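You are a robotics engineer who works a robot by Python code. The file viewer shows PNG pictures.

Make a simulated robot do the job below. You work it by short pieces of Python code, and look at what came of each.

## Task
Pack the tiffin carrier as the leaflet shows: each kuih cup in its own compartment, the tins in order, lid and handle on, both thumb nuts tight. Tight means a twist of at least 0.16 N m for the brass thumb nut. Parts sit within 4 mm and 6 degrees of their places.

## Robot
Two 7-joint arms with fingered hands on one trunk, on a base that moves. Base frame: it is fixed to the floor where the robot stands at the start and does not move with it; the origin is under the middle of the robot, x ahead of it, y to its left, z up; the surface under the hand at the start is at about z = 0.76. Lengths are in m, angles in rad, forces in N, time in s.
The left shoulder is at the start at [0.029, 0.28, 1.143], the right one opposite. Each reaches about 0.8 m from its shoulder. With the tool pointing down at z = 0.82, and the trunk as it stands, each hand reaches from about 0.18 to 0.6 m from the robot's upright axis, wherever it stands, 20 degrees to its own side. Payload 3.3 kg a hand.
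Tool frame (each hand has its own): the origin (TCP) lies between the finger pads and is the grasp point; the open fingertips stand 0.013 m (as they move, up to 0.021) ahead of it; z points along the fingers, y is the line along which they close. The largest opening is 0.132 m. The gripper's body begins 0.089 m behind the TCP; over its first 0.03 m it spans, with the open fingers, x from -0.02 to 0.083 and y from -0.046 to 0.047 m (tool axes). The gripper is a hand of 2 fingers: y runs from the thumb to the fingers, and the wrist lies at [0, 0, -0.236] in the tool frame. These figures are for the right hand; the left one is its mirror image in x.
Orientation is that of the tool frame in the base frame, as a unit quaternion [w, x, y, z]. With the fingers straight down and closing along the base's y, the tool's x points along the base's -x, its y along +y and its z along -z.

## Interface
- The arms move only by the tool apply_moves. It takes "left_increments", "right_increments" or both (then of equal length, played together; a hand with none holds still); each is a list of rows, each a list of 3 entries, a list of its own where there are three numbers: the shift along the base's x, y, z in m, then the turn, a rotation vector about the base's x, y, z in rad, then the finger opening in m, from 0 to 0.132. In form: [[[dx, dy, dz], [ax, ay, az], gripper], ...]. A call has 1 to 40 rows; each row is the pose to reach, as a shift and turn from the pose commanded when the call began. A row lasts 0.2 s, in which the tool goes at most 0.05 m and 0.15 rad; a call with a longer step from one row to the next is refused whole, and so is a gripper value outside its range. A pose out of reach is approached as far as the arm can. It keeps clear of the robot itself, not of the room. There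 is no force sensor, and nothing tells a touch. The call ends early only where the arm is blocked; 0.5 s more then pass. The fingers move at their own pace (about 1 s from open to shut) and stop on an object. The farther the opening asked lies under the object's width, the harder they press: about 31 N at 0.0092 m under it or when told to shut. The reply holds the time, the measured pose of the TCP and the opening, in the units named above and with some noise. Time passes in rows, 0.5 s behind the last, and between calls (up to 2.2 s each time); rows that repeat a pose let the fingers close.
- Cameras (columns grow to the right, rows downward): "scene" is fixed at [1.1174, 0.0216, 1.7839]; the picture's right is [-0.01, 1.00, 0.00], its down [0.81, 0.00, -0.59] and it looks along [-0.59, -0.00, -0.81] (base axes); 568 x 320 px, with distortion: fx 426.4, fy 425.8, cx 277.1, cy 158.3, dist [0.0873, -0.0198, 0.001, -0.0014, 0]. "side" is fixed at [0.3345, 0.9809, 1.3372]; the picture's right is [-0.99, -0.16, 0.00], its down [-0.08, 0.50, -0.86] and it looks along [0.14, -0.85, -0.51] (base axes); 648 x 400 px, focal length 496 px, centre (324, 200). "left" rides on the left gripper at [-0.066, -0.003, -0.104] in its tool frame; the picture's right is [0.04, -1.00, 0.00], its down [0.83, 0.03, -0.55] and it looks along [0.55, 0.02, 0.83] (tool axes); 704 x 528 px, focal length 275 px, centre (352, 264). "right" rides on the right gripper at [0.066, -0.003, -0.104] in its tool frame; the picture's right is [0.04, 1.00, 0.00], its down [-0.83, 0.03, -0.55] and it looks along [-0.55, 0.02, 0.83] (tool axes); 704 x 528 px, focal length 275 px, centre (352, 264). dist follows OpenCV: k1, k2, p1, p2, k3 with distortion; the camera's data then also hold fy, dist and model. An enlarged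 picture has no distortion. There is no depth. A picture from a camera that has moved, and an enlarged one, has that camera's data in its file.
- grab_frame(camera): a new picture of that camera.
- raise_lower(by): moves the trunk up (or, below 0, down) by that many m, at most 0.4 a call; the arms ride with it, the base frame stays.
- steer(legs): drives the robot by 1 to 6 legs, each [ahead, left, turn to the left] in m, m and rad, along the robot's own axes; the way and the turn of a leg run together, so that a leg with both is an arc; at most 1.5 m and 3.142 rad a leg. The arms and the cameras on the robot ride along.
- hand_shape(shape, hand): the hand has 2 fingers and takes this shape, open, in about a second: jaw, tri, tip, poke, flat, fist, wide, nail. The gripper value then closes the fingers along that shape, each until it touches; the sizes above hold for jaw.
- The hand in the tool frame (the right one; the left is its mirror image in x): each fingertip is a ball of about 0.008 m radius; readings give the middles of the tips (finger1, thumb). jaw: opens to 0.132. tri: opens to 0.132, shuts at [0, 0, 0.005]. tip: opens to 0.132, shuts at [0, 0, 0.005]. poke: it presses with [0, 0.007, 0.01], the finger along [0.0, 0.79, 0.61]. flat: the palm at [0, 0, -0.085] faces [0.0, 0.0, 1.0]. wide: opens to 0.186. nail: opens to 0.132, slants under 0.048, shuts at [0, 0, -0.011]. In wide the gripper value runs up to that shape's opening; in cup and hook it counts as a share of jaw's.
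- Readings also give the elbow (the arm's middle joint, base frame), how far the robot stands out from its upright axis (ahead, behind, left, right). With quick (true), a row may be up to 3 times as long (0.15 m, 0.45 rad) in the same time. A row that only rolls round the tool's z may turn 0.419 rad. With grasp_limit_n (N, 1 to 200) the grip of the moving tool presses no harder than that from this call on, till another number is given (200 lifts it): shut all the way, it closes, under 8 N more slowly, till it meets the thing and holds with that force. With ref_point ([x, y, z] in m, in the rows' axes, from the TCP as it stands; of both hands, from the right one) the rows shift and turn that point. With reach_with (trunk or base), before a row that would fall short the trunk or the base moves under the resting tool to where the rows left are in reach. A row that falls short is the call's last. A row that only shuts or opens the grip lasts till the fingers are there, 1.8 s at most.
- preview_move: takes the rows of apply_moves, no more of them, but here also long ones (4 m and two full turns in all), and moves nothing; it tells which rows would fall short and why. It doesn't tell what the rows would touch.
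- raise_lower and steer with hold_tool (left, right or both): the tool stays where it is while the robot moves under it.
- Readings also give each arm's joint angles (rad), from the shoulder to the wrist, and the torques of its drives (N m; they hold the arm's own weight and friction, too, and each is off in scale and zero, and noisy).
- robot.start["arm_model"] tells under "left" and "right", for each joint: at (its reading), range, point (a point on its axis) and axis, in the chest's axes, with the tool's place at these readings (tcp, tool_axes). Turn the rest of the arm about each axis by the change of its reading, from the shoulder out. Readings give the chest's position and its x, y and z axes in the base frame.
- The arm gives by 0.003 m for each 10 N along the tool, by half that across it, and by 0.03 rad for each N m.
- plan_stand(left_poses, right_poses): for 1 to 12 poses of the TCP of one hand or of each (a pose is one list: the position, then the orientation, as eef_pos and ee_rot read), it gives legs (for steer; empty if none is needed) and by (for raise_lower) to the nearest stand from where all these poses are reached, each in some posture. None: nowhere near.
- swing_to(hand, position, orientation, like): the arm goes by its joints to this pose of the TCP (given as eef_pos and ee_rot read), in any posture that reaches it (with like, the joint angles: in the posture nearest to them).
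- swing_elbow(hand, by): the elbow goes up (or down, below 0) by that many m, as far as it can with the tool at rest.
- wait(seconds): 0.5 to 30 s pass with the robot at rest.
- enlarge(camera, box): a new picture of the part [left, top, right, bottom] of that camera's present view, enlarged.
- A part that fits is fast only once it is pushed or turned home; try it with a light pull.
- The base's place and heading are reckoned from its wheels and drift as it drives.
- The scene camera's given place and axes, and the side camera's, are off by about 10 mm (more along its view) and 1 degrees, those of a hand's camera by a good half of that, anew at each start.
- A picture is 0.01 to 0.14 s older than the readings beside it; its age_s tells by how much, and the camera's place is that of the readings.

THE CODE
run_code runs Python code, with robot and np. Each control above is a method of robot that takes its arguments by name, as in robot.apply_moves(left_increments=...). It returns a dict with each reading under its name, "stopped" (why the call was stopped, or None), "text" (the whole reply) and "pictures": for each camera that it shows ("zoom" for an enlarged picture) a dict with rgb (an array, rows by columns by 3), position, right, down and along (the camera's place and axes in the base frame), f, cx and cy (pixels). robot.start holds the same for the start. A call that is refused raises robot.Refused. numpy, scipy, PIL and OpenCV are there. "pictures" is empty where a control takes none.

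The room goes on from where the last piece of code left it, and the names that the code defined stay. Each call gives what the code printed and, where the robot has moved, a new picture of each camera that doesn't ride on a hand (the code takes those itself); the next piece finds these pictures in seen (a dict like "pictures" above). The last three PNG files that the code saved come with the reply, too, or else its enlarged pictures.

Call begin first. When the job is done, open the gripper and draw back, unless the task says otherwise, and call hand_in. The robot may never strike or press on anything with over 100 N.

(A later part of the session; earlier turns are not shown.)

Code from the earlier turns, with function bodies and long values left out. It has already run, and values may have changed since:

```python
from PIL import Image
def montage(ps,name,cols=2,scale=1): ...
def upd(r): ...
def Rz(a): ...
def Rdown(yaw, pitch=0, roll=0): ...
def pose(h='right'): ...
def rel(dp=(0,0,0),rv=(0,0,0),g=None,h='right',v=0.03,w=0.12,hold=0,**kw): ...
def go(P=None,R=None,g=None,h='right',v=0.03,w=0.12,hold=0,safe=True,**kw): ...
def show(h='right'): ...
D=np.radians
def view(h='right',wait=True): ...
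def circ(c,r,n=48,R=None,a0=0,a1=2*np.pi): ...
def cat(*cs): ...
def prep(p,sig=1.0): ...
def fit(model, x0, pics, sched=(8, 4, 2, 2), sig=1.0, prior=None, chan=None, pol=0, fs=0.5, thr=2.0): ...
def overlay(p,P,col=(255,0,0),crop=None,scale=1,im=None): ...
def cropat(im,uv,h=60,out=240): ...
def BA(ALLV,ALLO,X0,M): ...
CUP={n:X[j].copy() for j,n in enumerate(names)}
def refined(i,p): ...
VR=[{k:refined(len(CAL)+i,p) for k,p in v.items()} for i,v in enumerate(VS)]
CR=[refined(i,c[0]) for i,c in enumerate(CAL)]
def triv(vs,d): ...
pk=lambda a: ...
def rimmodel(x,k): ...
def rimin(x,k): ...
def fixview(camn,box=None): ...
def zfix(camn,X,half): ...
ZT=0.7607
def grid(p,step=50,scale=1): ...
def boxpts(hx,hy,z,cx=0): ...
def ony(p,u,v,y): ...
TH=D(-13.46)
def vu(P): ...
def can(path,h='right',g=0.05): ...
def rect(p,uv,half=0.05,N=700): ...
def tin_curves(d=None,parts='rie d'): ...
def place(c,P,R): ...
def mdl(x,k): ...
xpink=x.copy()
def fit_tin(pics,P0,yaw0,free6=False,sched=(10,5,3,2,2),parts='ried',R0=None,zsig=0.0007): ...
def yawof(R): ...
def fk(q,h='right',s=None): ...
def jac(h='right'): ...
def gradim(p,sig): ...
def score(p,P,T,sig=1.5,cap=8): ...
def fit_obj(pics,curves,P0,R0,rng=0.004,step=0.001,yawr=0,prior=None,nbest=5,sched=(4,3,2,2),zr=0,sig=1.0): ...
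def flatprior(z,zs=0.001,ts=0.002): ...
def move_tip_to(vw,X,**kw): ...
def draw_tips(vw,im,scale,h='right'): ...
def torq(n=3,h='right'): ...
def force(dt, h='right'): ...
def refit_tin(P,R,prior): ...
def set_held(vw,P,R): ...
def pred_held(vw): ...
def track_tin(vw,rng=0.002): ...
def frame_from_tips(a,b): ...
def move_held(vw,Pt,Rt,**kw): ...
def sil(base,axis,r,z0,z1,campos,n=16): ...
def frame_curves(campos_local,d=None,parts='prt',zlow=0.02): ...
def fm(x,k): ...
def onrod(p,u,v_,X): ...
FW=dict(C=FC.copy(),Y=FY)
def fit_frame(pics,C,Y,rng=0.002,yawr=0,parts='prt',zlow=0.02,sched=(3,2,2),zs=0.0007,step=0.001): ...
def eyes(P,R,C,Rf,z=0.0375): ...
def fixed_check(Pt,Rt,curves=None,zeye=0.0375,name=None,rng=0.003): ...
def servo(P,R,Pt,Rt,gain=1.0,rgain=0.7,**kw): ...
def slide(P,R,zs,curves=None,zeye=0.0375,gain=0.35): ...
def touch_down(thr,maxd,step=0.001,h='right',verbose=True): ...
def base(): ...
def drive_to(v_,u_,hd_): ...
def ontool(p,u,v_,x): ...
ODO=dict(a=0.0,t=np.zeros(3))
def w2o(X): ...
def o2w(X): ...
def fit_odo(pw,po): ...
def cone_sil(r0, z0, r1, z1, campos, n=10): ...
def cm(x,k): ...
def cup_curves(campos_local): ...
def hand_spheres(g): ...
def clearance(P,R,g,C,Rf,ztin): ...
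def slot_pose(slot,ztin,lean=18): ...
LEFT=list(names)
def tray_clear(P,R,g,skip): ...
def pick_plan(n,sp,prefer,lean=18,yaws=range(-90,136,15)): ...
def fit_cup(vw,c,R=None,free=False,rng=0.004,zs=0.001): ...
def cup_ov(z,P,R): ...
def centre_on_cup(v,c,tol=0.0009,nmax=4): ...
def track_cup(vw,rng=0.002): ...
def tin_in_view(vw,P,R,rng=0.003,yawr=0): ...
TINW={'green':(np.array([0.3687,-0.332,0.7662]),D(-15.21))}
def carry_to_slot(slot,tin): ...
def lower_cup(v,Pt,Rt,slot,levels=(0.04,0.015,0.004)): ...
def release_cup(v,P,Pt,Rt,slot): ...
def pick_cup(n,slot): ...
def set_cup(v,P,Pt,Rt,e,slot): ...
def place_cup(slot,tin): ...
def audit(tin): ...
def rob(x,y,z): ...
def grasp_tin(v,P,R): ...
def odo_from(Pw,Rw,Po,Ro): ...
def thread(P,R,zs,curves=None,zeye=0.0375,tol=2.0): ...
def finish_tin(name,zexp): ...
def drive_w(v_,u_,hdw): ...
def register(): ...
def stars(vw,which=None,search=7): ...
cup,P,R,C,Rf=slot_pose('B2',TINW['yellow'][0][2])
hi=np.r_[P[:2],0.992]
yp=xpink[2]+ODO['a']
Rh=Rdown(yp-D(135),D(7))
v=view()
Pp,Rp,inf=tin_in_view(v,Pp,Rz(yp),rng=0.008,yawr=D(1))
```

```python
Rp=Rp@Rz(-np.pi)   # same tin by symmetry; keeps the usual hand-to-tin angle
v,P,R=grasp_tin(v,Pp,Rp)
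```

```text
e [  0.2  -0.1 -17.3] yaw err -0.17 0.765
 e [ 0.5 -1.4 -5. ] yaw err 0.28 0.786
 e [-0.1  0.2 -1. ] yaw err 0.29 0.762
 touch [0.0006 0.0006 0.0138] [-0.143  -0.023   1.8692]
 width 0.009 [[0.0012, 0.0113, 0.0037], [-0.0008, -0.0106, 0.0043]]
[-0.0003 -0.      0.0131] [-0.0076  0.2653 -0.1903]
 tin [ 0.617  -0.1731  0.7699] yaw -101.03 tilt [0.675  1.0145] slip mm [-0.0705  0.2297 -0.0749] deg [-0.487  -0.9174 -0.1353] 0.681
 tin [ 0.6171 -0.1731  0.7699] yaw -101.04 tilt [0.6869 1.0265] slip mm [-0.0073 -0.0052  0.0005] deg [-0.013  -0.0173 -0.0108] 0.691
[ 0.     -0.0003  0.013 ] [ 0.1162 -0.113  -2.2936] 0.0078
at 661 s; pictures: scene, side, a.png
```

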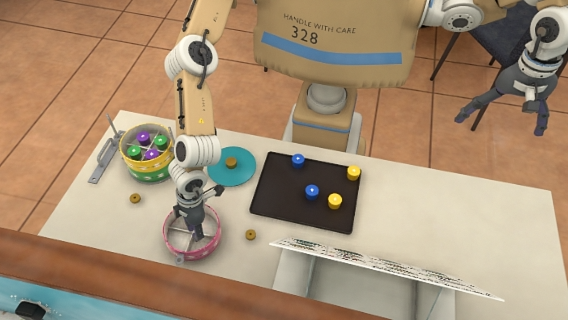

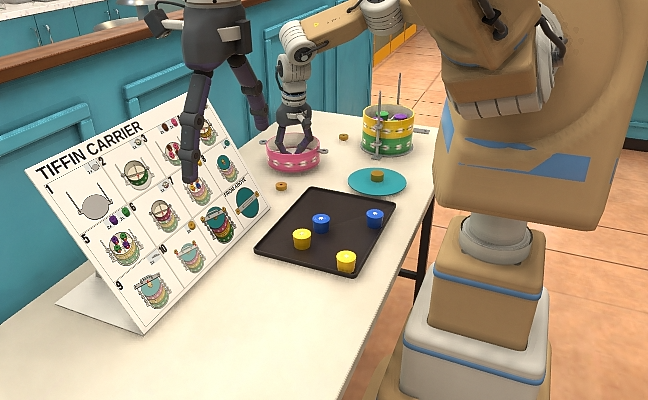

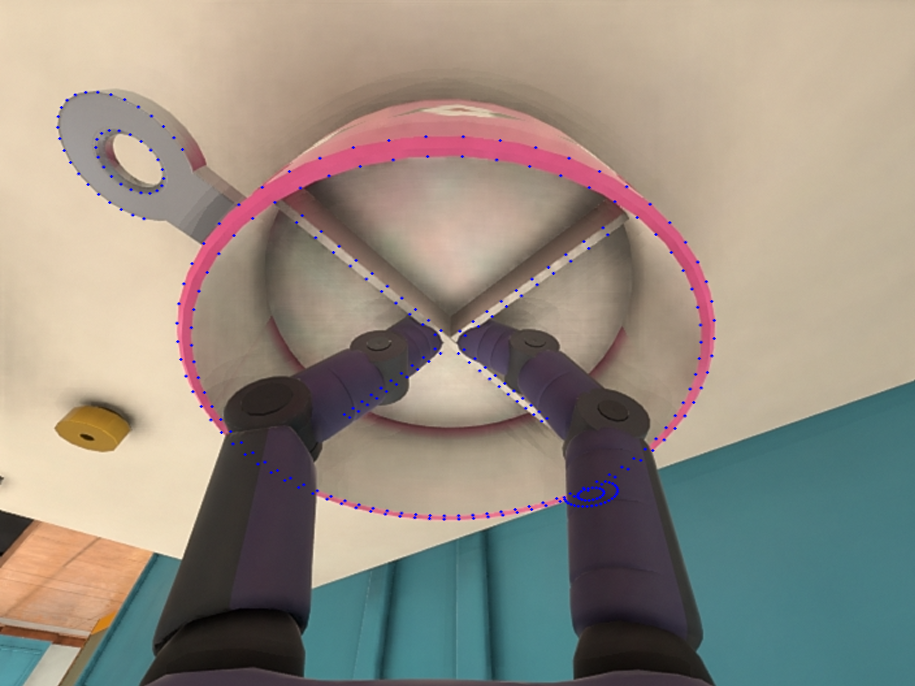

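```python
go(np.r_[pose()[0][:2],0.84],v=0.012)
v=view();P,R=track_tin(v)
Ro=Rz(FW['Y']+ODO['a'])
go(np.r_[pose()[0][:2]-[0.03,-0.02],0.94],v=0.02)
upd(robot.raise_lower(by=0.06))
v=view();P,R=track_tin(v)
move_held(v,w2o([0.54,-0.12,0.975]),Ro,v=0.02,w=0.1)
v=view();P,R=track_tin(v)
drive_w(0.04,0.12,TH)
v=view();P,R=track_tin(v)
move_held(v,w2o(np.r_[FW['C'][:2],0.968]),Rz(FW['Y']+ODO['a']),v=0.02)
v=view();Po,Ro_=track_tin(v)
ps=[zfix('scene',o2w(Po),0.09),zfix('side',o2w(Po),0.09)]
Pw,Rw,inf=fit_obj(ps,tin_curves(),o2w(Po),Rz(-ODO['a'])@Ro_,rng=0.008,step=0.001,yawr=D(1),sched=(3,2,2));print(Pw,np.degrees(yawof(Rw)),inf)
assert inf['score']>0.5
odo_from(Pw,Rw,Po,Ro_)
move_held(v,w2o(np.r_[FW['C'][:2],0.922]),Rz(FW['Y']+ODO['a']),v=0.012)
v=view();Po,Ro_=track_tin(v)
P,R,C,Rf=fixed_check(o2w(Po),Rz(-ODO['a'])@Ro_,name='a.png')
P,R,ok=thread(P,R,[0.918,0.915])
```

```text
tin [ 0.6167 -0.1721  0.8219] yaw -101.06 tilt [0.7667 1.0121] slip mm [-0.0142  0.012  -0.0034] deg [ 0.0255 -0.0253  0.0075] 0.683
 tin [ 0.5865 -0.1532  0.9848] yaw -101.00 tilt [0.5756 1.3958] slip mm [-0.147   0.0156 -0.0794] deg [-0.0209 -0.3802 -0.0072] 0.666
 tin [ 0.549  -0.1065  0.9745] yaw -14.01 tilt [-0.2061  0.2286] slip mm [-0.0975 -0.0985  0.0193] deg [-0.0928 -0.405  -0.035 ] 0.7
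base v,u [0.0387 0.1221] hd -12.49
 tin [ 0.4683 -0.1809  0.9747] yaw -13.46 tilt [-0.4469 -0.0142] slip mm [-0.0367  0.0417 -0.0182] deg [ 0.0448 -0.0212  0.0463] 0.704
 tin [ 0.3809 -0.3237  0.9669] yaw -13.87 tilt [ 0.0788 -0.1508] slip mm [-0.0519 -0.0164  0.0003] deg [0.1154 0.0676 0.0389] 0.709
[ 0.3667 -0.3329  0.9676] -15.377108557584641 {'n': 476, 'med': 0.3815582229995938, 'inl': 0.8151260504201681, 'tot': 624, 'score': 0.643}
odo 1.50 [ 0.0055 -0.0005  0.    ]
 tin [ 0.3824 -0.322   0.9219] yaw -13.80 tilt [ 0.319  -0.6144] slip mm [ 0.0675 -0.0322  0.035 ] deg [0.3414 0.3349 0.0786] 0.718
 fixed: frame [ 0.369  -0.3305  0.7604] -15.02 0.202 | obj [ 0.3681 -0.3317  0.9225] -15.36 [ 0.4045 -0.4323] 0.628 eyes mm [ -1.1  -0.4 199.7  -0.   -0.4 199.6]
0.918 F [-0.04  0.05 -0.07] fixed: frame [ 0.3689 -0.3311  0.7596] -15.08 0.191 | obj [ 0.3693 -0.3308  0.9184] -14.86 [-0.0482  0.0485] 0.623 eyes mm [  0.6   0.4 196.3  -0.1   0.4 196.2]
0.915 F [ 0.01  0.09 -0.02] fixed: frame [ 0.3688 -0.3312  0.7607] -15.12 0.197 | obj [ 0.3701 -0.3311  0.9158] -14.92 [-0.0281 -0.011 ] 0.627 eyes mm [  1.5   0.3 192.6   0.9   0.3 192.7]
at 684 s; pictures: scene, side, a.png
```

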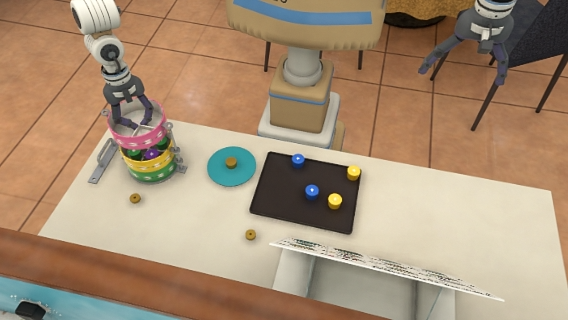

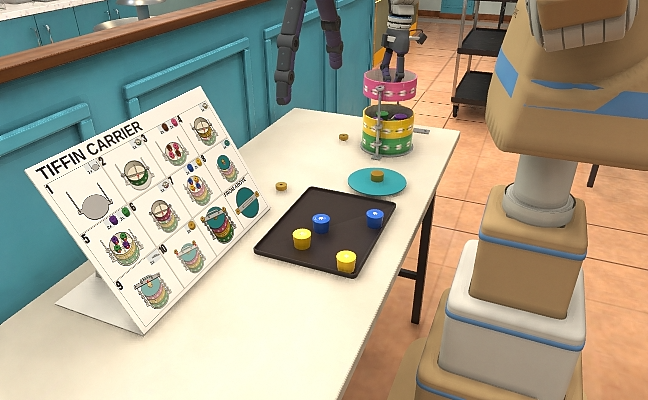

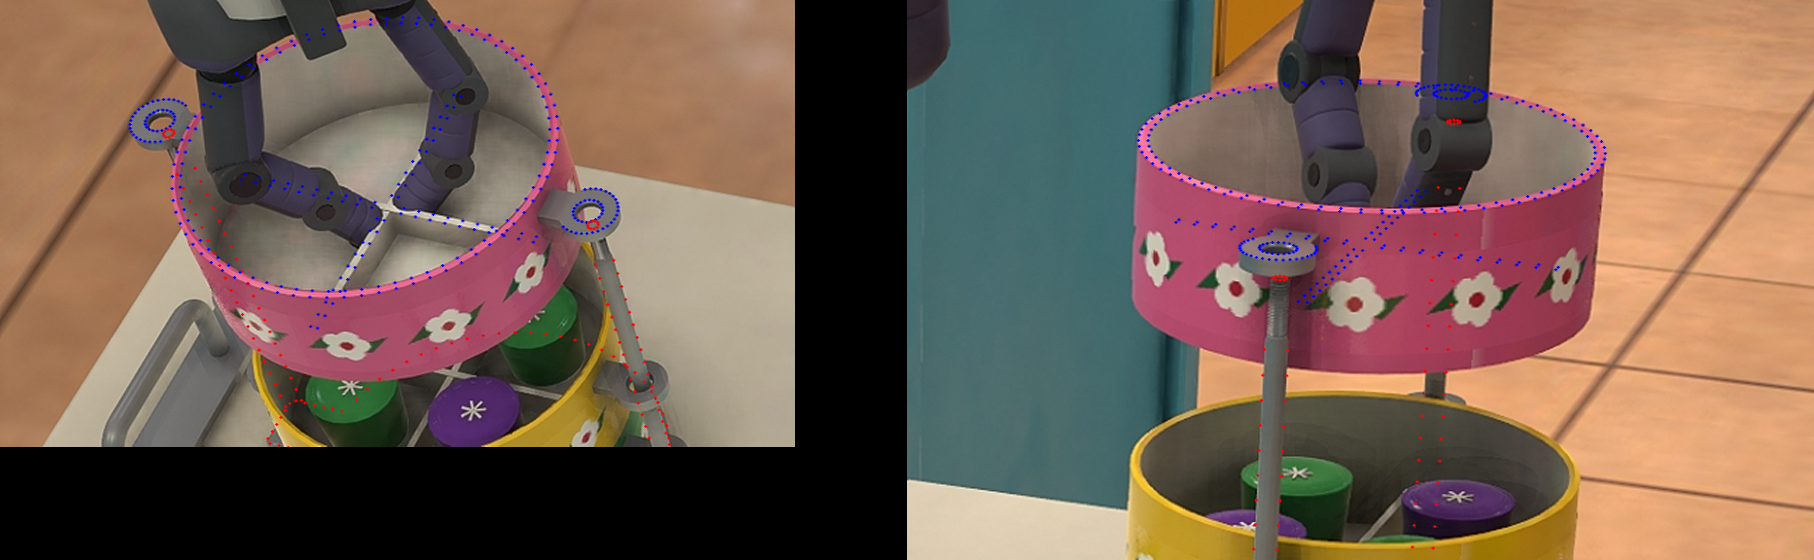

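```python
P,R,ok=thread(P,R,[0.914,0.910,0.904,0.897,0.889])
if ok:
    P,R=slide(P,R,[0.877,0.866])
    if abs(P[2]-0.866)<0.002: finish_tin('pink',0.862)
```

```text
0.914 F [-0.    0.01 -0.17] fixed: frame [ 0.3689 -0.3311  0.7597] -15.10 0.188 | obj [ 0.3693 -0.3311  0.9137] -15.36 [-0.0033  0.0295] 0.632 eyes mm [ -0.    0.2 191.5   0.8   0.2 191.5]
0.91 F [0.02 0.04 0.06] fixed: frame [ 0.3697 -0.3314  0.7613] -14.53 0.191 | obj [ 0.3688 -0.3302  0.9101] -15.33 [-0.0169  0.0418] 0.639 eyes mm [ -2.4   0.9 186.4   0.1   0.9 186.3]
halt
at 690 s; pictures: scene, side, a.png
```

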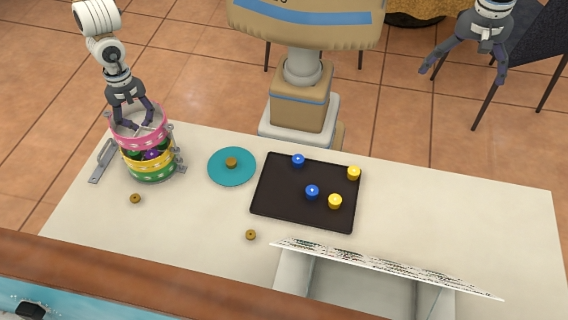

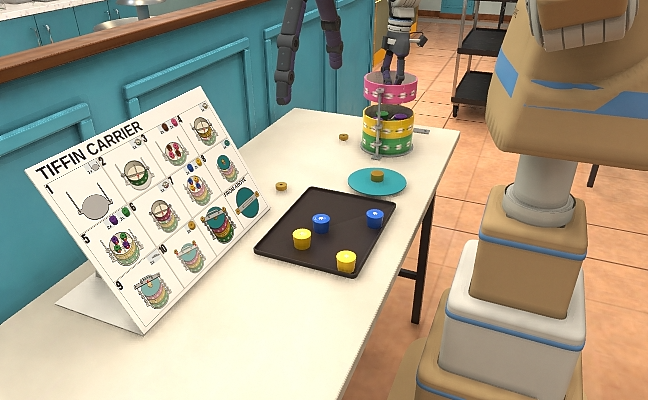

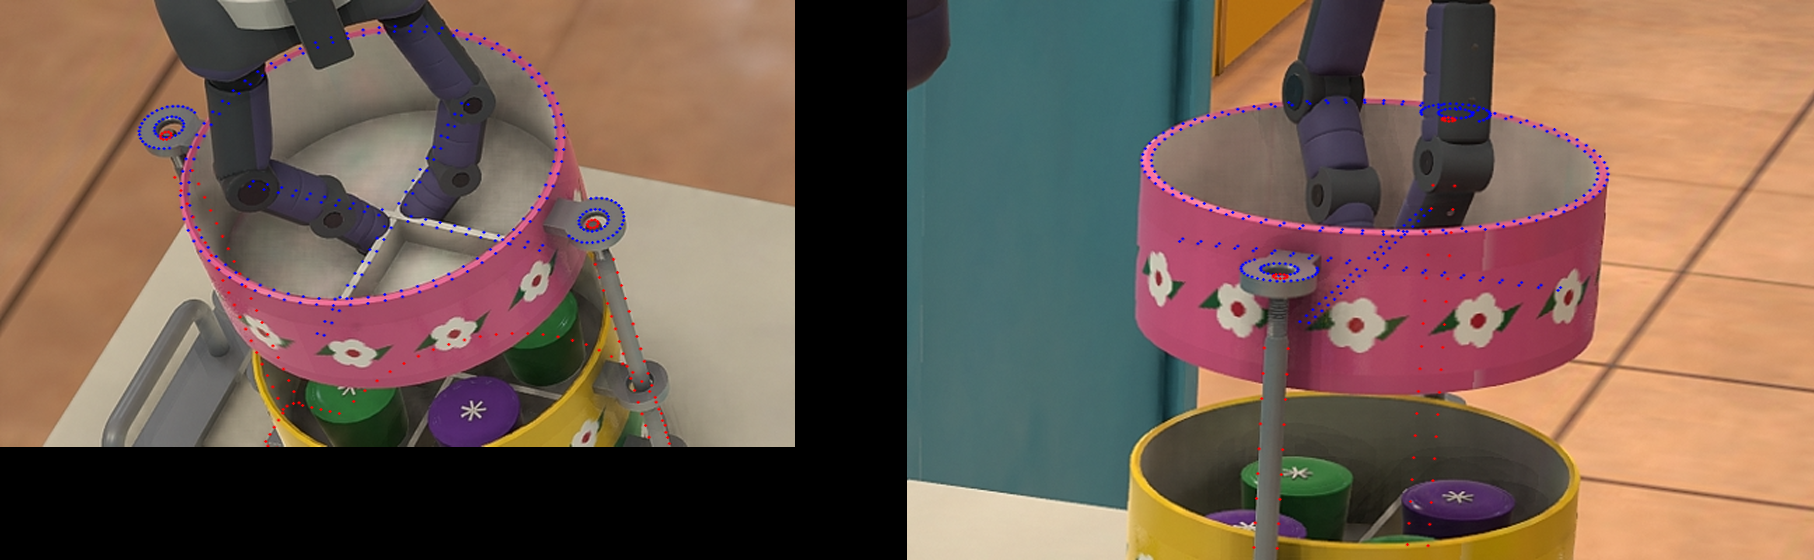

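```python
def fit_frame(pics,C,Y,rng=0.0,yawr=0,parts='prt',zlow=0.02,sched=(2,2),zs=0.0005,step=0.001):
    cs=[frame_curves(Rz(Y).T@(p['position']-C),None,parts,zlow) for p in pics]
    return fit_obj(pics,lambda k:cs[k],C,Rz(Y),rng=rng,step=step,yawr=yawr,prior=lambda x:np.r_[flatprior(ZT,zs,0.001)(x),x[5]/0.002],sched=sched)
FW.update(C=np.array([0.3689,-0.3311,ZT]),Y=D(-15.11)); Fc=Rz(FW['Y'])
P,R,ok=thread(P,R,[0.904,0.897,0.889])
if ok:
    P,R=slide(P,R,[0.877,0.866])
    if abs(P[2]-0.866)<0.002: finish_tin('pink',0.862)
```

```text
0.904 F [ 0.09  0.08 -0.41] fixed: frame [ 0.3692 -0.3312  0.761 ] -14.90 0.183 | obj [ 0.3687 -0.3301  0.9046] -14.85 [0.0515 0.0226] 0.614 eyes mm [ -0.6   1.  181.2  -0.8   1.  181.1]
0.897 F [ 0.1   0.02 -0.19] fixed: frame [ 0.3689 -0.3312  0.761 ] -15.07 0.197 | obj [ 0.3679 -0.3309  0.8962] -14.86 [-0.0061  0.0181] 0.605 eyes mm [ -0.8   0.  172.7  -1.4   0.  172.7]
0.889 F [ 0.05  0.14 -0.38] fixed: frame [ 0.3688 -0.3311  0.761 ] -15.17 0.201 | obj [ 0.3686 -0.3315  0.8898] -14.85 [ 0.0055 -0.0135] 0.609 eyes mm [  0.4  -0.4 166.3  -0.5  -0.4 166.3]
0.8770 dF [ 0.11  0.02 -0.26] fixed: frame [ 0.3691 -0.3312  0.761 ] -14.89 0.208 | obj [ 0.3693 -0.3318  0.8769] -15.35 [-0.2086  0.4719] 0.602 eyes mm [ -0.6  -0.2 154.    0.8  -0.2 152.8]
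0.8660 dF [ 0.08  0.06 -0.18] fixed: frame [ 0.369  -0.3312  0.7611] -14.97 0.23 | obj [ 0.3695 -0.332   0.866 ] -15.34 [-0.3479  0.3916] 0.602 eyes mm [ -0.1  -0.5 142.9   1.   -0.5 142. ]
  down 0.0010 z 0.8811 F [ 0.01  0.06 -0.17]
  down 0.0020 z 0.8811 F [-0.1   0.04 -0.1 ]
  down 0.0030 z 0.8798 F [ 0.01  0.01 -0.07]
  down 0.0040 z 0.8788 F [-0.21 -0.33  1.78]
  down 0.0050 z 0.8788 F [-0.12  0.33  3.35]
 fixed: frame [ 0.3688 -0.3309  0.7607] -15.09 0.246 | obj [ 0.3687 -0.3307  0.8618] -15.41 [0.0186 0.0853] 0.6 eyes mm [ -0.7   0.5 138.9   0.2   0.5 138.2]
 fixed: frame [ 0.3688 -0.3312  0.7608] -15.08 0.248 | obj [ 0.3694 -0.3323  0.8618] -15.05 [0.0066 0.0988] 0.746 eyes mm [  0.9  -0.8 138.6   0.8  -0.8 138.3]
right t 715.3 p [ 0.3818 -0.3232  0.9928] yaw 31.18 z [ 0.0806  0.0681 -0.9944] g 0.023 q [2.025, 0.887, -2.093, 1.789, -1.236, 0.234, 0.117]
at 715 s; pictures: scene, side, a.png
```

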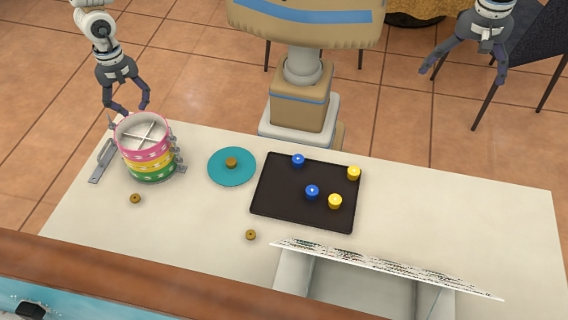

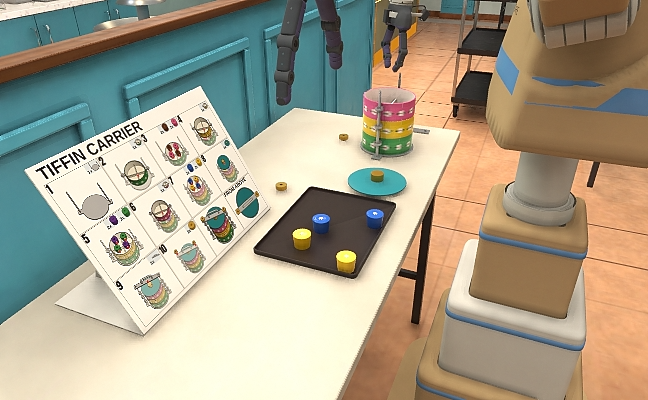

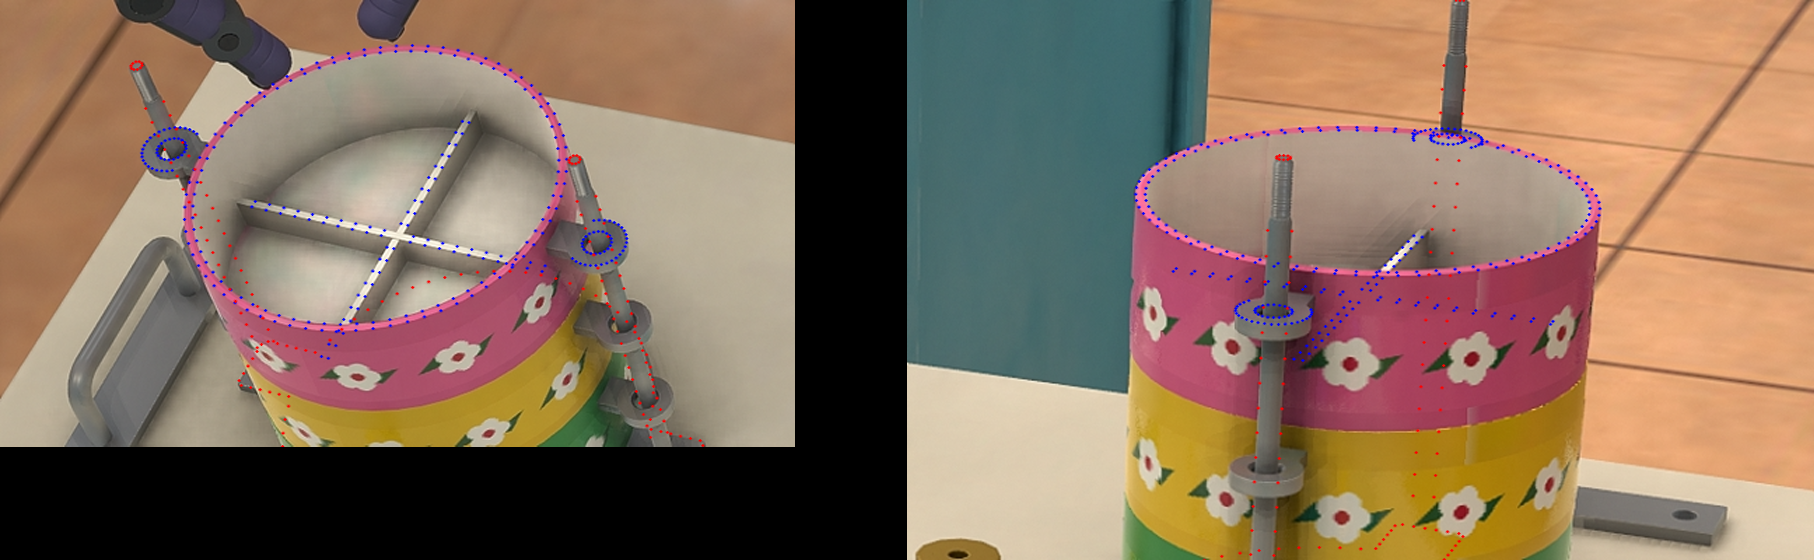

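```python
go(rob(0.38,-0.28,1.03),Rdown(TH))
drive_w(0.08,0.335,TH)
go(w2o([0.47,0.09,0.93]),Rdown(D(0)),g=0.132); v=view();sn=stars(v,LEFT,9)
print({k:((x-w2o(CUP[k]))*1000).round(1)[:2] for k,x in sn.items()})
good=[n for n in sn if np.linalg.norm(sn[n]-w2o(CUP[n]))<0.007]; assert len(good)>=3
fit_odo([CUP[n] for n in good],[sn[n] for n in good])
pick_cup('yellow1','B1'); place_cup('B1','pink')
pick_cup('blue2','A1'); place_cup('A1','pink')
```

```text
base v,u [0.0808 0.3402] hd -12.49
{'blue1': array([1. , 2.1]), 'blue2': array([1.2, 2.3]), 'yellow2': array([1.3, 2.3]), 'yellow1': array([1.5, 2.4])}
odo 1.4356080445680262 [0.0066 0.0023 0.    ] res 0.00025691091748510086
yellow1 yaw 15 clear 0.0625
 cup seen [ 0.4  0.2 -0.6] 0.952
 tips rel cup [ 0.3 -0.2 21.6] 1
 width 0.031
 cup [0.4173 0.2564 0.8035] tilt [-0.6 -0.8] moved in hand mm [-0.  -0.7 -0.3] 0.935 0.84
 cup [ 0.4025 -0.3514  0.9638] tilt [-0.8  1.3] moved in hand mm [-0.5  0.  -0.2] 0.954 0.89
 tin [ 0.3839 -0.323   0.8622] -13.77 {'n': 218, 'med': 0.17421800837421336, 'inl': 0.9724770642201835, 'tot': 312, 'score': 0.651} vs expected [-0.3 -2.4  0.4]
 cup [ 0.4036 -0.3526  0.9057] tilt [-1.   1.3] moved in hand mm [-0.3  0.1  0.3] 0.894 0.85
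  level 0.04 err mm [-0.7  1.3 40. ] tin score 0.593 clear [0.0238 0.0182]
 cup [ 0.4027 -0.3533  0.8813] tilt [-0.5  1.4] moved in hand mm [ 0.2 -0.2 -0.3] 0.899 0.78
  level 0.015 err mm [-1.5  0.7 16.4] tin score 0.6 clear [0.0231 0.0109]
 cup [ 0.4047 -0.3543  0.8696] tilt [0.3 1.6] moved in hand mm [ 0.3  0.2 -0.3] 0.919 0.88
  level 0.004 err mm [0.4 0.7 4.3] tin score 0.568 clear [0.022  0.0044]
   touch 2 [ 0.8 -1.  -1. ] tilt [-0.1  1.5] F [-0.   0.1  1.2]
 placed err mm [ 0.4 -0.8 -1. ] tilt [-0.5  0.8] 0.91
blue2 yaw 30 clear 0.0274
 cup seen [-0.  -0.4 -0.2] 0.899
 tips rel cup [-0.2  0.1 21.8] 1
 width 0.0316
 cup [0.4852 0.1369 0.8044] tilt [-0.5 -0.5] moved in hand mm [-0.1  0.5 -0.7] 0.888 0.85
 cup [ 0.4165 -0.3019  0.967 ] tilt [-0.9  0.2] moved in hand mm [-0.4 -0.2  0.2] 0.932 0.89
 tin [ 0.3853 -0.3221  0.8618] -13.77 {'n': 216, 'med': 0.17948388631788786, 'inl': 0.9814814814814815, 'tot': 312, 'score': 0.653} vs expected [ 1.2 -1.4 -0.1]
 cup [ 0.4159 -0.3022  0.9064] tilt [-1.   0.1] moved in hand mm [-0.3 -0.1  0.3] 0.888 0.88
  level 0.04 err mm [-0.5  0.2 40.2] tin score 0.57 clear [0.022  0.0181]
 cup [ 0.4173 -0.3026  0.8808] tilt [-1.2  0.1] moved in hand mm [-0.2  0.1  0.1] 0.886 0.82
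  level 0.015 err mm [ 0.2  0.8 15.2] tin score 0.568 clear [0.0214 0.009 ]
 cup [ 0.4147 -0.3018  0.869 ] tilt [-1.   0.1] moved in hand mm [-0.  0.  0.] 0.887 0.86
  level 0.004 err mm [-1.5 -0.2  4. ] tin score 0.559 clear [0.0221 0.0052]
   touch 3 [-0.4 -0.1 -1.3] tilt [-0.7 -0.2] F [0.3 0.6 2. ]
 placed err mm [-0.3 -0.2 -1.1] tilt [-0.8 -0.4] 0.848
at 796 s; pictures: scene, side, a.png, b.png
```

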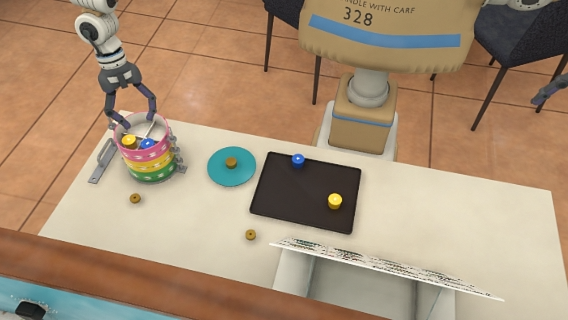

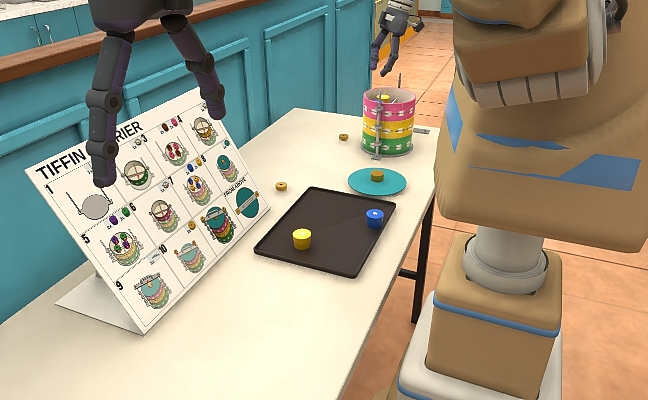

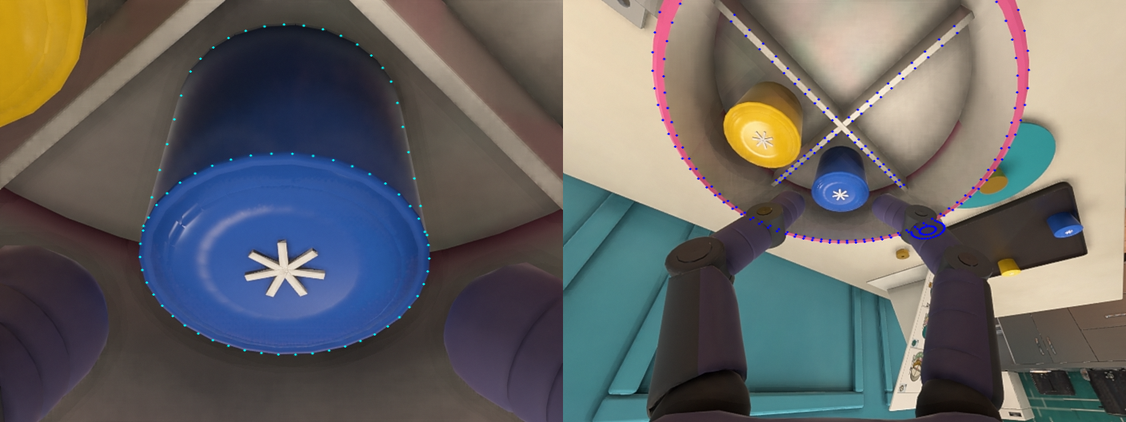

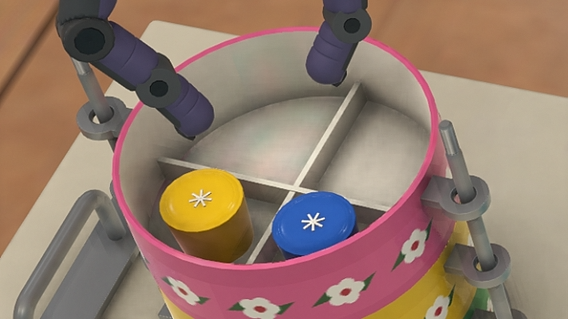

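```python
pick_cup('yellow2','B2')
rel([0,0,0.06],v=0.02)
drive_w(0.08,0.275,TH)
place_cup('B2','pink')
pick_cup('blue1','A2'); place_cup('A2','pink'); audit('pink')
```

```text
yellow2 yaw -60 clear 0.0798
 cup seen [ 0.6 -0.4 -1.5] 1.0
 tips rel cup [ 0.3  0.5 21.4] 1
 width 0.0312
 cup [0.5144 0.1992 0.8062] tilt [0.5 0.1] moved in hand mm [ 0.2  0.8 -0.8] 0.967 0.92
base v,u [0.0739 0.2794] hd -12.61
 cup [ 0.3671 -0.2902  0.9676] tilt [ 0.8 -0.3] moved in hand mm [-0.2  0.   0. ] 0.942 0.99
 tin [ 0.384  -0.3223  0.8614] -13.74 {'n': 266, 'med': 0.3017310566050403, 'inl': 0.8609022556390977, 'tot': 312, 'score': 0.666} vs expected [-0.1 -1.6 -0.4]
 cup [ 0.3632 -0.29    0.9037] tilt [ 0.8 -0.3] moved in hand mm [-0.1  0.   0.1] 0.919 0.93
  level 0.04 err mm [-1.7 -0.  39.2] tin score 0.725 clear [0.022  0.0149]
 cup [ 0.3657 -0.29    0.8804] tilt [ 0.6 -0.5] moved in hand mm [ 0.1  0.1 -0.1] 0.979 0.93
  level 0.015 err mm [ 0.7  1.  14.8] tin score 0.692 clear [0.0207 0.008 ]
 cup [ 0.3658 -0.2894  0.8686] tilt [ 0.1 -0.8] moved in hand mm [ 0.  -0.3  0.1] 0.968 0.95
  level 0.004 err mm [-0.5  0.7  3.8] tin score 0.644 clear [0.0203 0.0041]
   touch 4 [ 0.1 -0.4 -1. ] tilt [-0.1  0.2] F [-0.4 -0.4  3.2]
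 placed err mm [ 0.1 -0.4 -0.9] tilt [-0.   0.1] 0.988
blue1 yaw 30 clear 0.1765
 cup seen [ 0.1 -0.5 -0.6] 1.0
 tips rel cup [-0.2  0.3 21.1] 1
 width 0.0314
 cup [0.3791 0.0997 0.8044] tilt [-0.3  0.8] moved in hand mm [ 0.   0.9 -0.7] 0.948 0.93
 cup [ 0.3547 -0.3373  0.964 ] tilt [0.2 0.4] moved in hand mm [-0.2  0.   0.1] 0.95 0.93
 tin [ 0.384  -0.3225  0.8615] -13.54 {'n': 266, 'med': 0.2642007102754961, 'inl': 0.8947368421052632, 'tot': 312, 'score': 0.665} vs expected [-0.2 -1.9 -0.4]
 cup [ 0.3512 -0.3422  0.9043] tilt [-1.2 -0.3] moved in hand mm [-0.9 -0.1  0.1] 0.857 0.82
  level 0.04 err mm [-0.4 -0.3 39.1] tin score 0.712 clear [0.0204 0.0159]
 cup [ 0.3519 -0.3418  0.8819] tilt [-2.1 -1. ] moved in hand mm [-0.7  0.1  0.2] 0.952 0.77
  level 0.015 err mm [ 0.3  0.3 16. ] tin score 0.654 clear [0.0206 0.0088]
 cup [ 0.3515 -0.3436  0.8701] tilt [-0.3  0.3] moved in hand mm [ 1.4 -0.1 -0.4] 0.968 0.98
  level 0.004 err mm [-0.5 -0.8  4.7] tin score 0.622 clear [0.0201 0.0038]
   touch 4 [ 0.   0.5 -0.8] tilt [-0.1 -0. ] F [-0.4 -0.2  3.6]
 placed err mm [-0.5  0.8 -0.8] tilt [ 0.2 -0.4] 0.969
A1 err mm [-0.8 -0.5] rgb [ 47.   84.5 156.5]
B1 err mm [ 0.2 -0.5] rgb [213. 164.  30.]
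A2 err mm [-0.2  0.7] rgb [ 44.5  81.  151. ]
B2 err mm [ 0.1 -0.4] rgb [214.5 165.5  24. ]
 fixed: frame [ 0.3691 -0.3312  0.7608] -15.09 0.239 | obj [ 0.3693 -0.3323  0.8618] -15.07 [0.0037 0.0976] 0.714 eyes mm [  0.8  -0.8 138.7   0.8  -0.8 138.3]
at 880 s; pictures: scene, side, a.png, b.png, c.png
```

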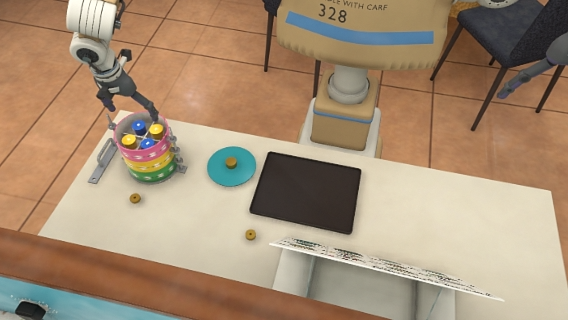

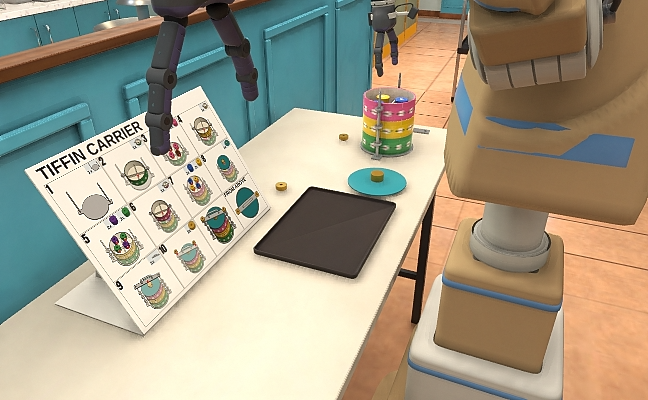

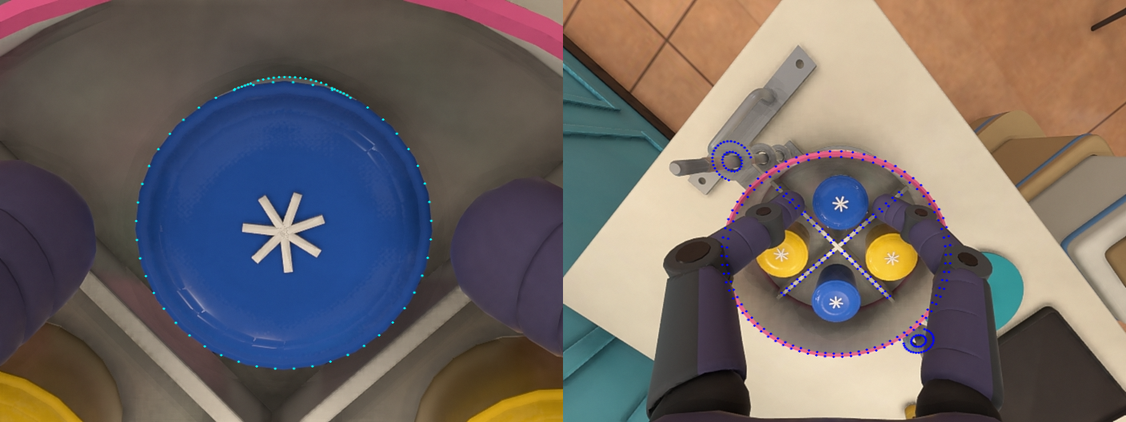

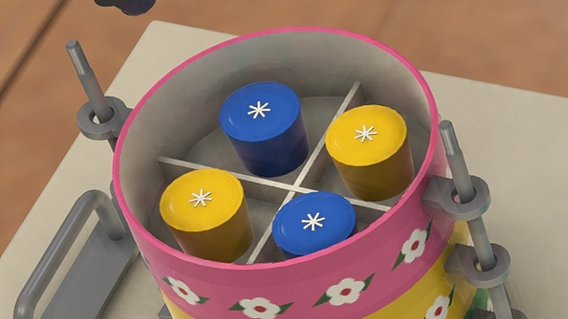

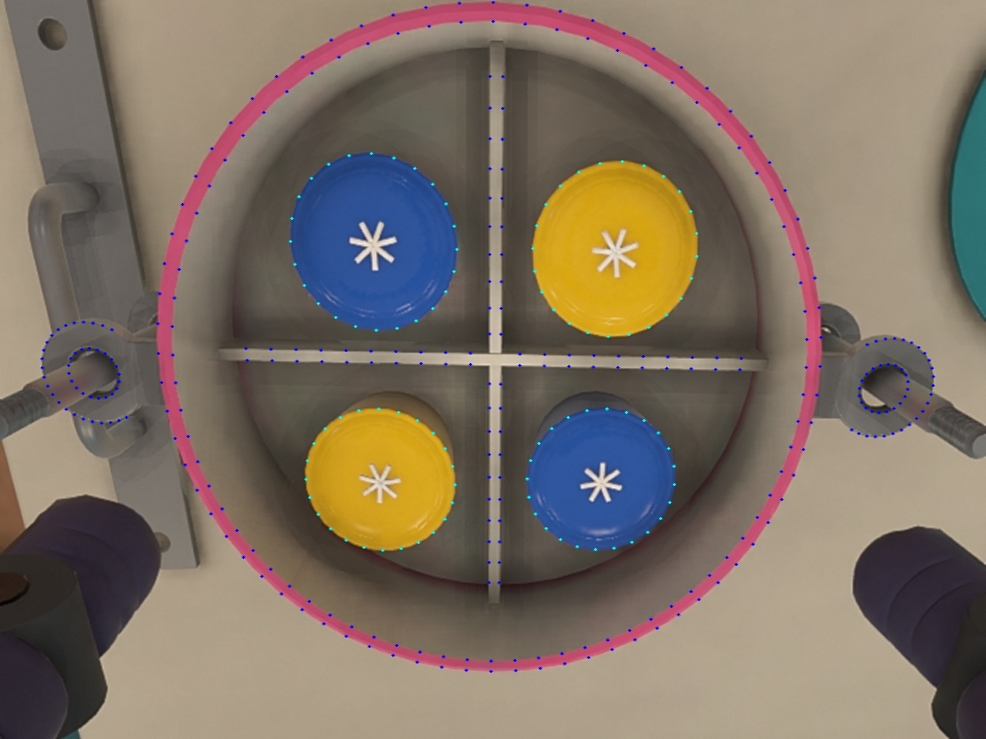

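```python
TINW['pink']=(np.array([0.3693,-0.3323,0.8618]),D(-15.07))
go(rob(0.38,-0.28,1.03),Rdown(TH))
drive_w(0.04,0.15,TH)
L0c=np.array([0.381,-0.1045,0.77])
lp=[zfix('scene',L0c,0.06),zfix('side',L0c,0.05)]+[CR[i] for i in (2,3,4,5,6,10)]+[VR[i]['full'] for i in (0,1,7)]
teal=lambda a:a[...,2]+a[...,1]-2*a[...,0]
x,inf=fit(lambda x,k:circ(x[:3],x[3],80),[0.381,-0.1045,0.768,0.07],lp[2:],sched=(10,5,3,2),chan=teal);print('disc',x,inf)
kp=[VR[i]['knob'] for i in (0,1,3,6,7)]
x2,inf=fit(lambda x,k:circ(x[:3],x[3],40),[x[0],x[1],0.786,0.0145],kp,sched=(15,8,4,2));print('knob',x2,inf)
montage([overlay(p,np.vstack([circ(x[:3],x[3],80)[0],circ(x2[:3],x2[3],40)[0]]),scale=1.2) for p in lp[:2]+kp[:2]],'a.png')
```

```text
base v,u [0.048 0.153] hd -11.69
disc [ 0.3818 -0.1042  0.7664  0.0715] {'n': 668, 'med': 0.31313111361552, 'inl': 0.9940119760479041, 'tot': 720}
knob [ 0.3816 -0.1049  0.7884  0.0157] {'n': 197, 'med': 0.3341807188047411, 'inl': 0.8984771573604061, 'tot': 200}
at 884 s; pictures: scene, side, a.png
```

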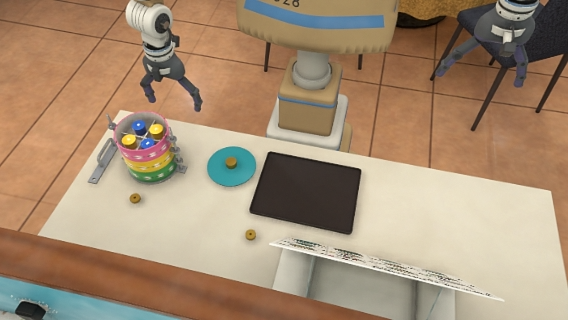

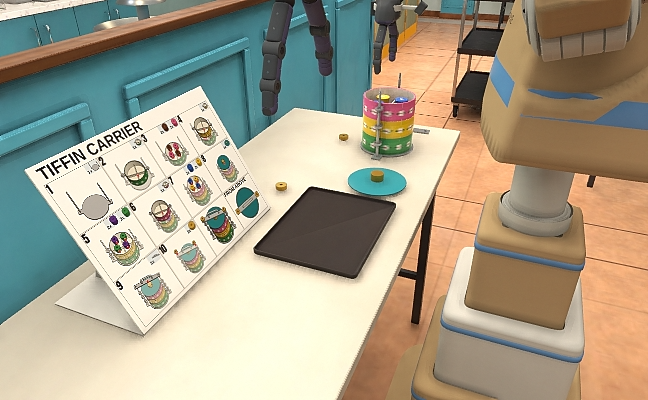

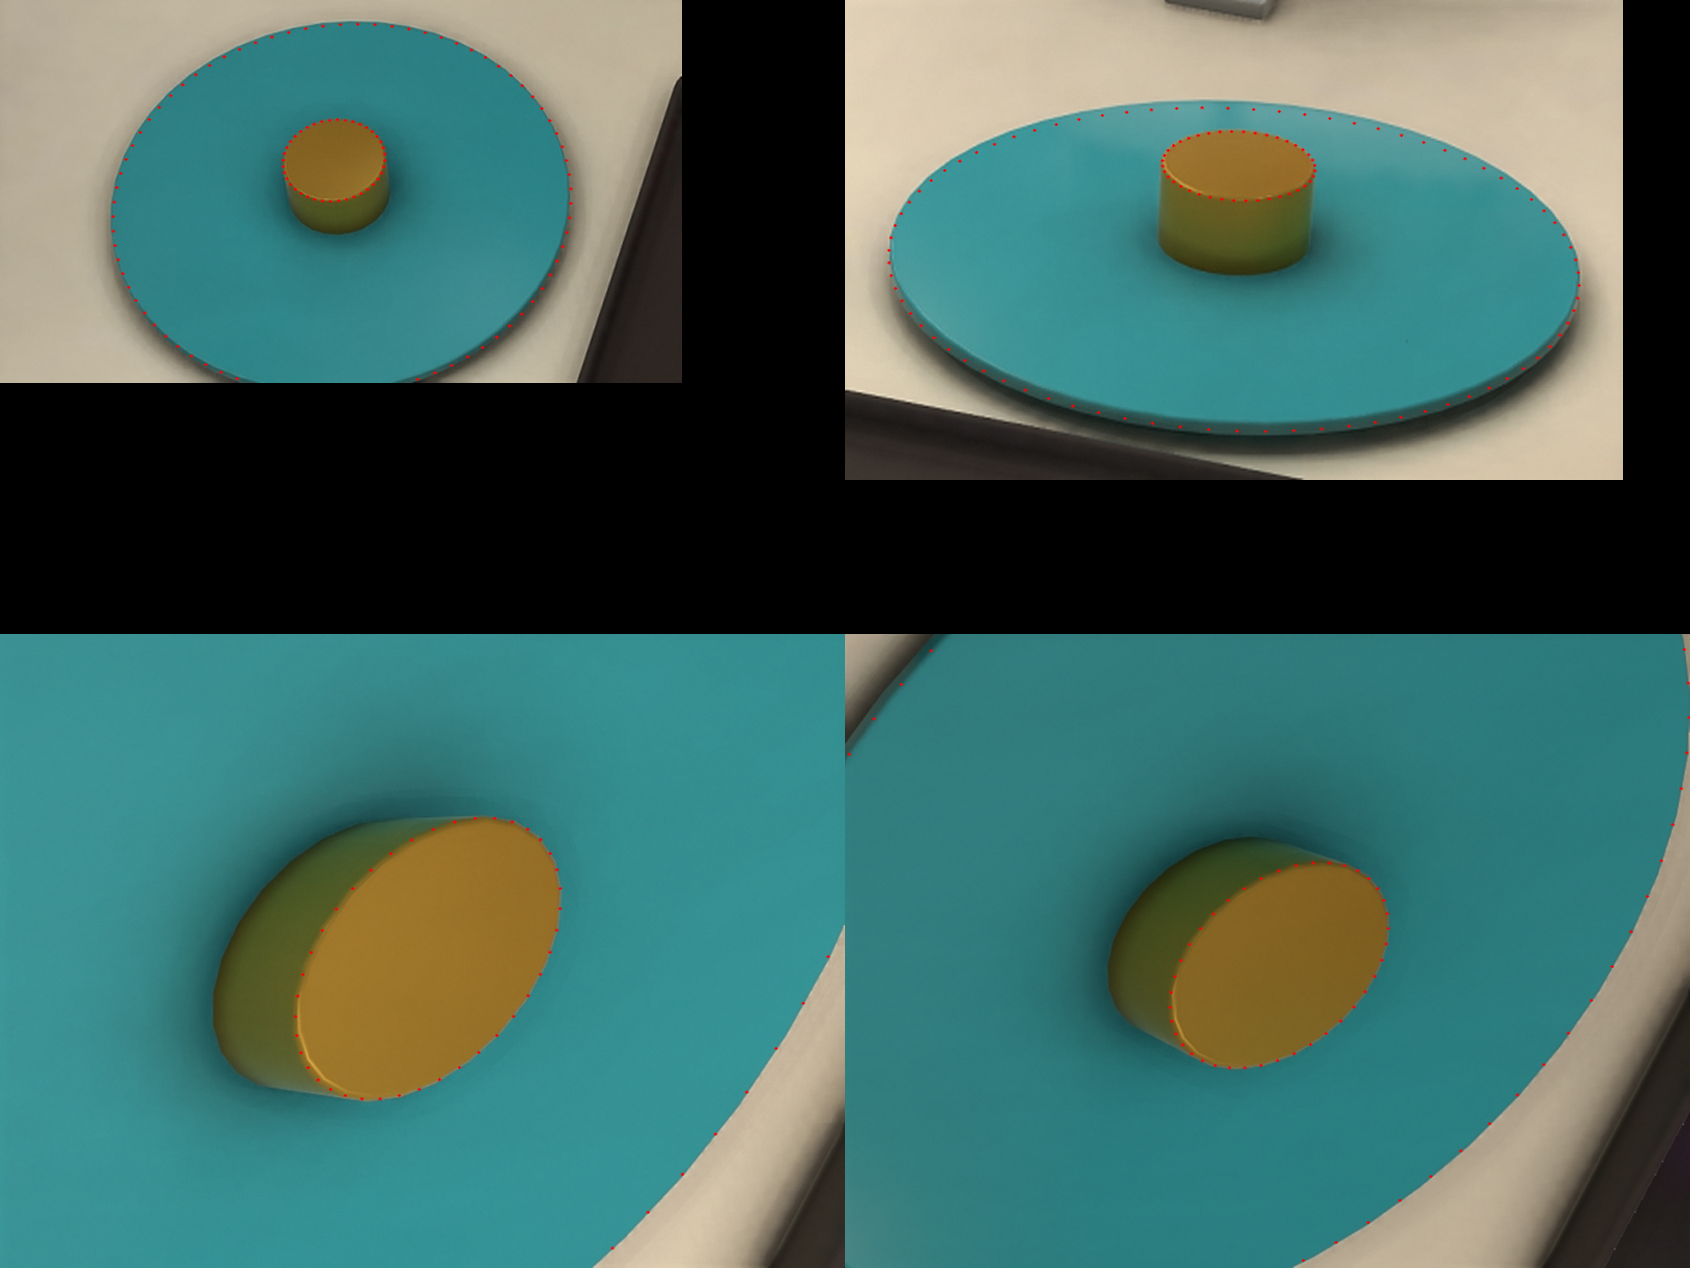

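```python
LID=dict(r=0.0715,t=0.003,rk=0.0157,hk=0.020,hb=0.002)
def lid_curves(cl,d=None):
    d=d or LID; a=np.arctan2(cl[1],cl[0]);L=np.hypot(*cl[:2]);cs=[circ([0,0,0],d['r'],72),circ([0,0,d['hk']],d['rk'],36)]
    if L>d['r']*1.3:
        b=np.arccos(d['r']/L)*0.7; cs.append(circ([0,0,-d['t']],d['r'],20,a0=a-b,a1=a+b))
    if L>d['rk']*2:
        b=np.arccos(d['rk']/L)*0.8; cs.append(circ([0,0,d['hb']],d['rk'],12,a0=a-b,a1=a+b)); cs.append(sil(np.zeros(3),np.array([0,0,1.]),d['rk'],d['hb']+0.002,d['hk']-0.002,cl,5))
    return cat(*cs)
lk=list(LID);pp=lp[:2]+kp
def lm(x,k):
    return place(lid_curves(pp[k]['position']-np.array([0.3816,-0.1047,0.768]),dict(zip(lk,x[3:]))),x[:3],np.eye(3))
x,inf=fit(lm,np.r_[0.3816,-0.1047,0.7683,[LID[k] for k in lk]],pp,sched=(6,4,2,2));print(x,inf)
LID.update(zip(lk,x[3:]));LW=x[:3].copy()
montage([overlay(p,lm(x,k)[0],scale=1.1) for k,p in enumerate(pp[:2])],'a.png')
def fit_lid(pics,P,R,rng=0.003,flat=False,sched=(4,3,2,2),zr=0):
    cs=[lid_curves(R.T@(p['position']-P)) for p in pics]
    return fit_obj(pics,lambda k:cs[k],P,R,rng=rng,zr=zr,prior=(lambda x:np.r_[flatprior(P[2])(x),x[5]*1e4]) if flat else (lambda x:np.array([x[5]*1e4])),sched=sched)
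Lo=w2o(LW); Rh=Rdown(FW['Y']+ODO['a'])
go(np.r_[Lo[:2],0.86],Rh,g=0.05)
v=view();Lo,Rl,inf=fit_lid([v],Lo,np.eye(3),rng=0.007,flat=True);print(Lo,(Lo-w2o(LW))*1000,inf)
Image.fromarray(overlay(v,place(lid_curves(v['position']-Lo),Lo,Rl)[0],scale=1.3)).save('b.png')
```

```text
[ 0.3816 -0.1051  0.7678  0.0713  0.0029  0.0158  0.0207  0.0032] {'n': 763, 'med': 0.3668172675542783, 'inl': 0.9410222804718218, 'tot': 1050}
[ 0.3905 -0.0942  0.7674] [-0.203  -0.9534 -0.3895] {'n': 130, 'med': 0.09519089209909248, 'inl': 0.9692307692307692, 'tot': 130, 'score': 0.926}
at 888 s; pictures: scene, side, a.png, b.png
```

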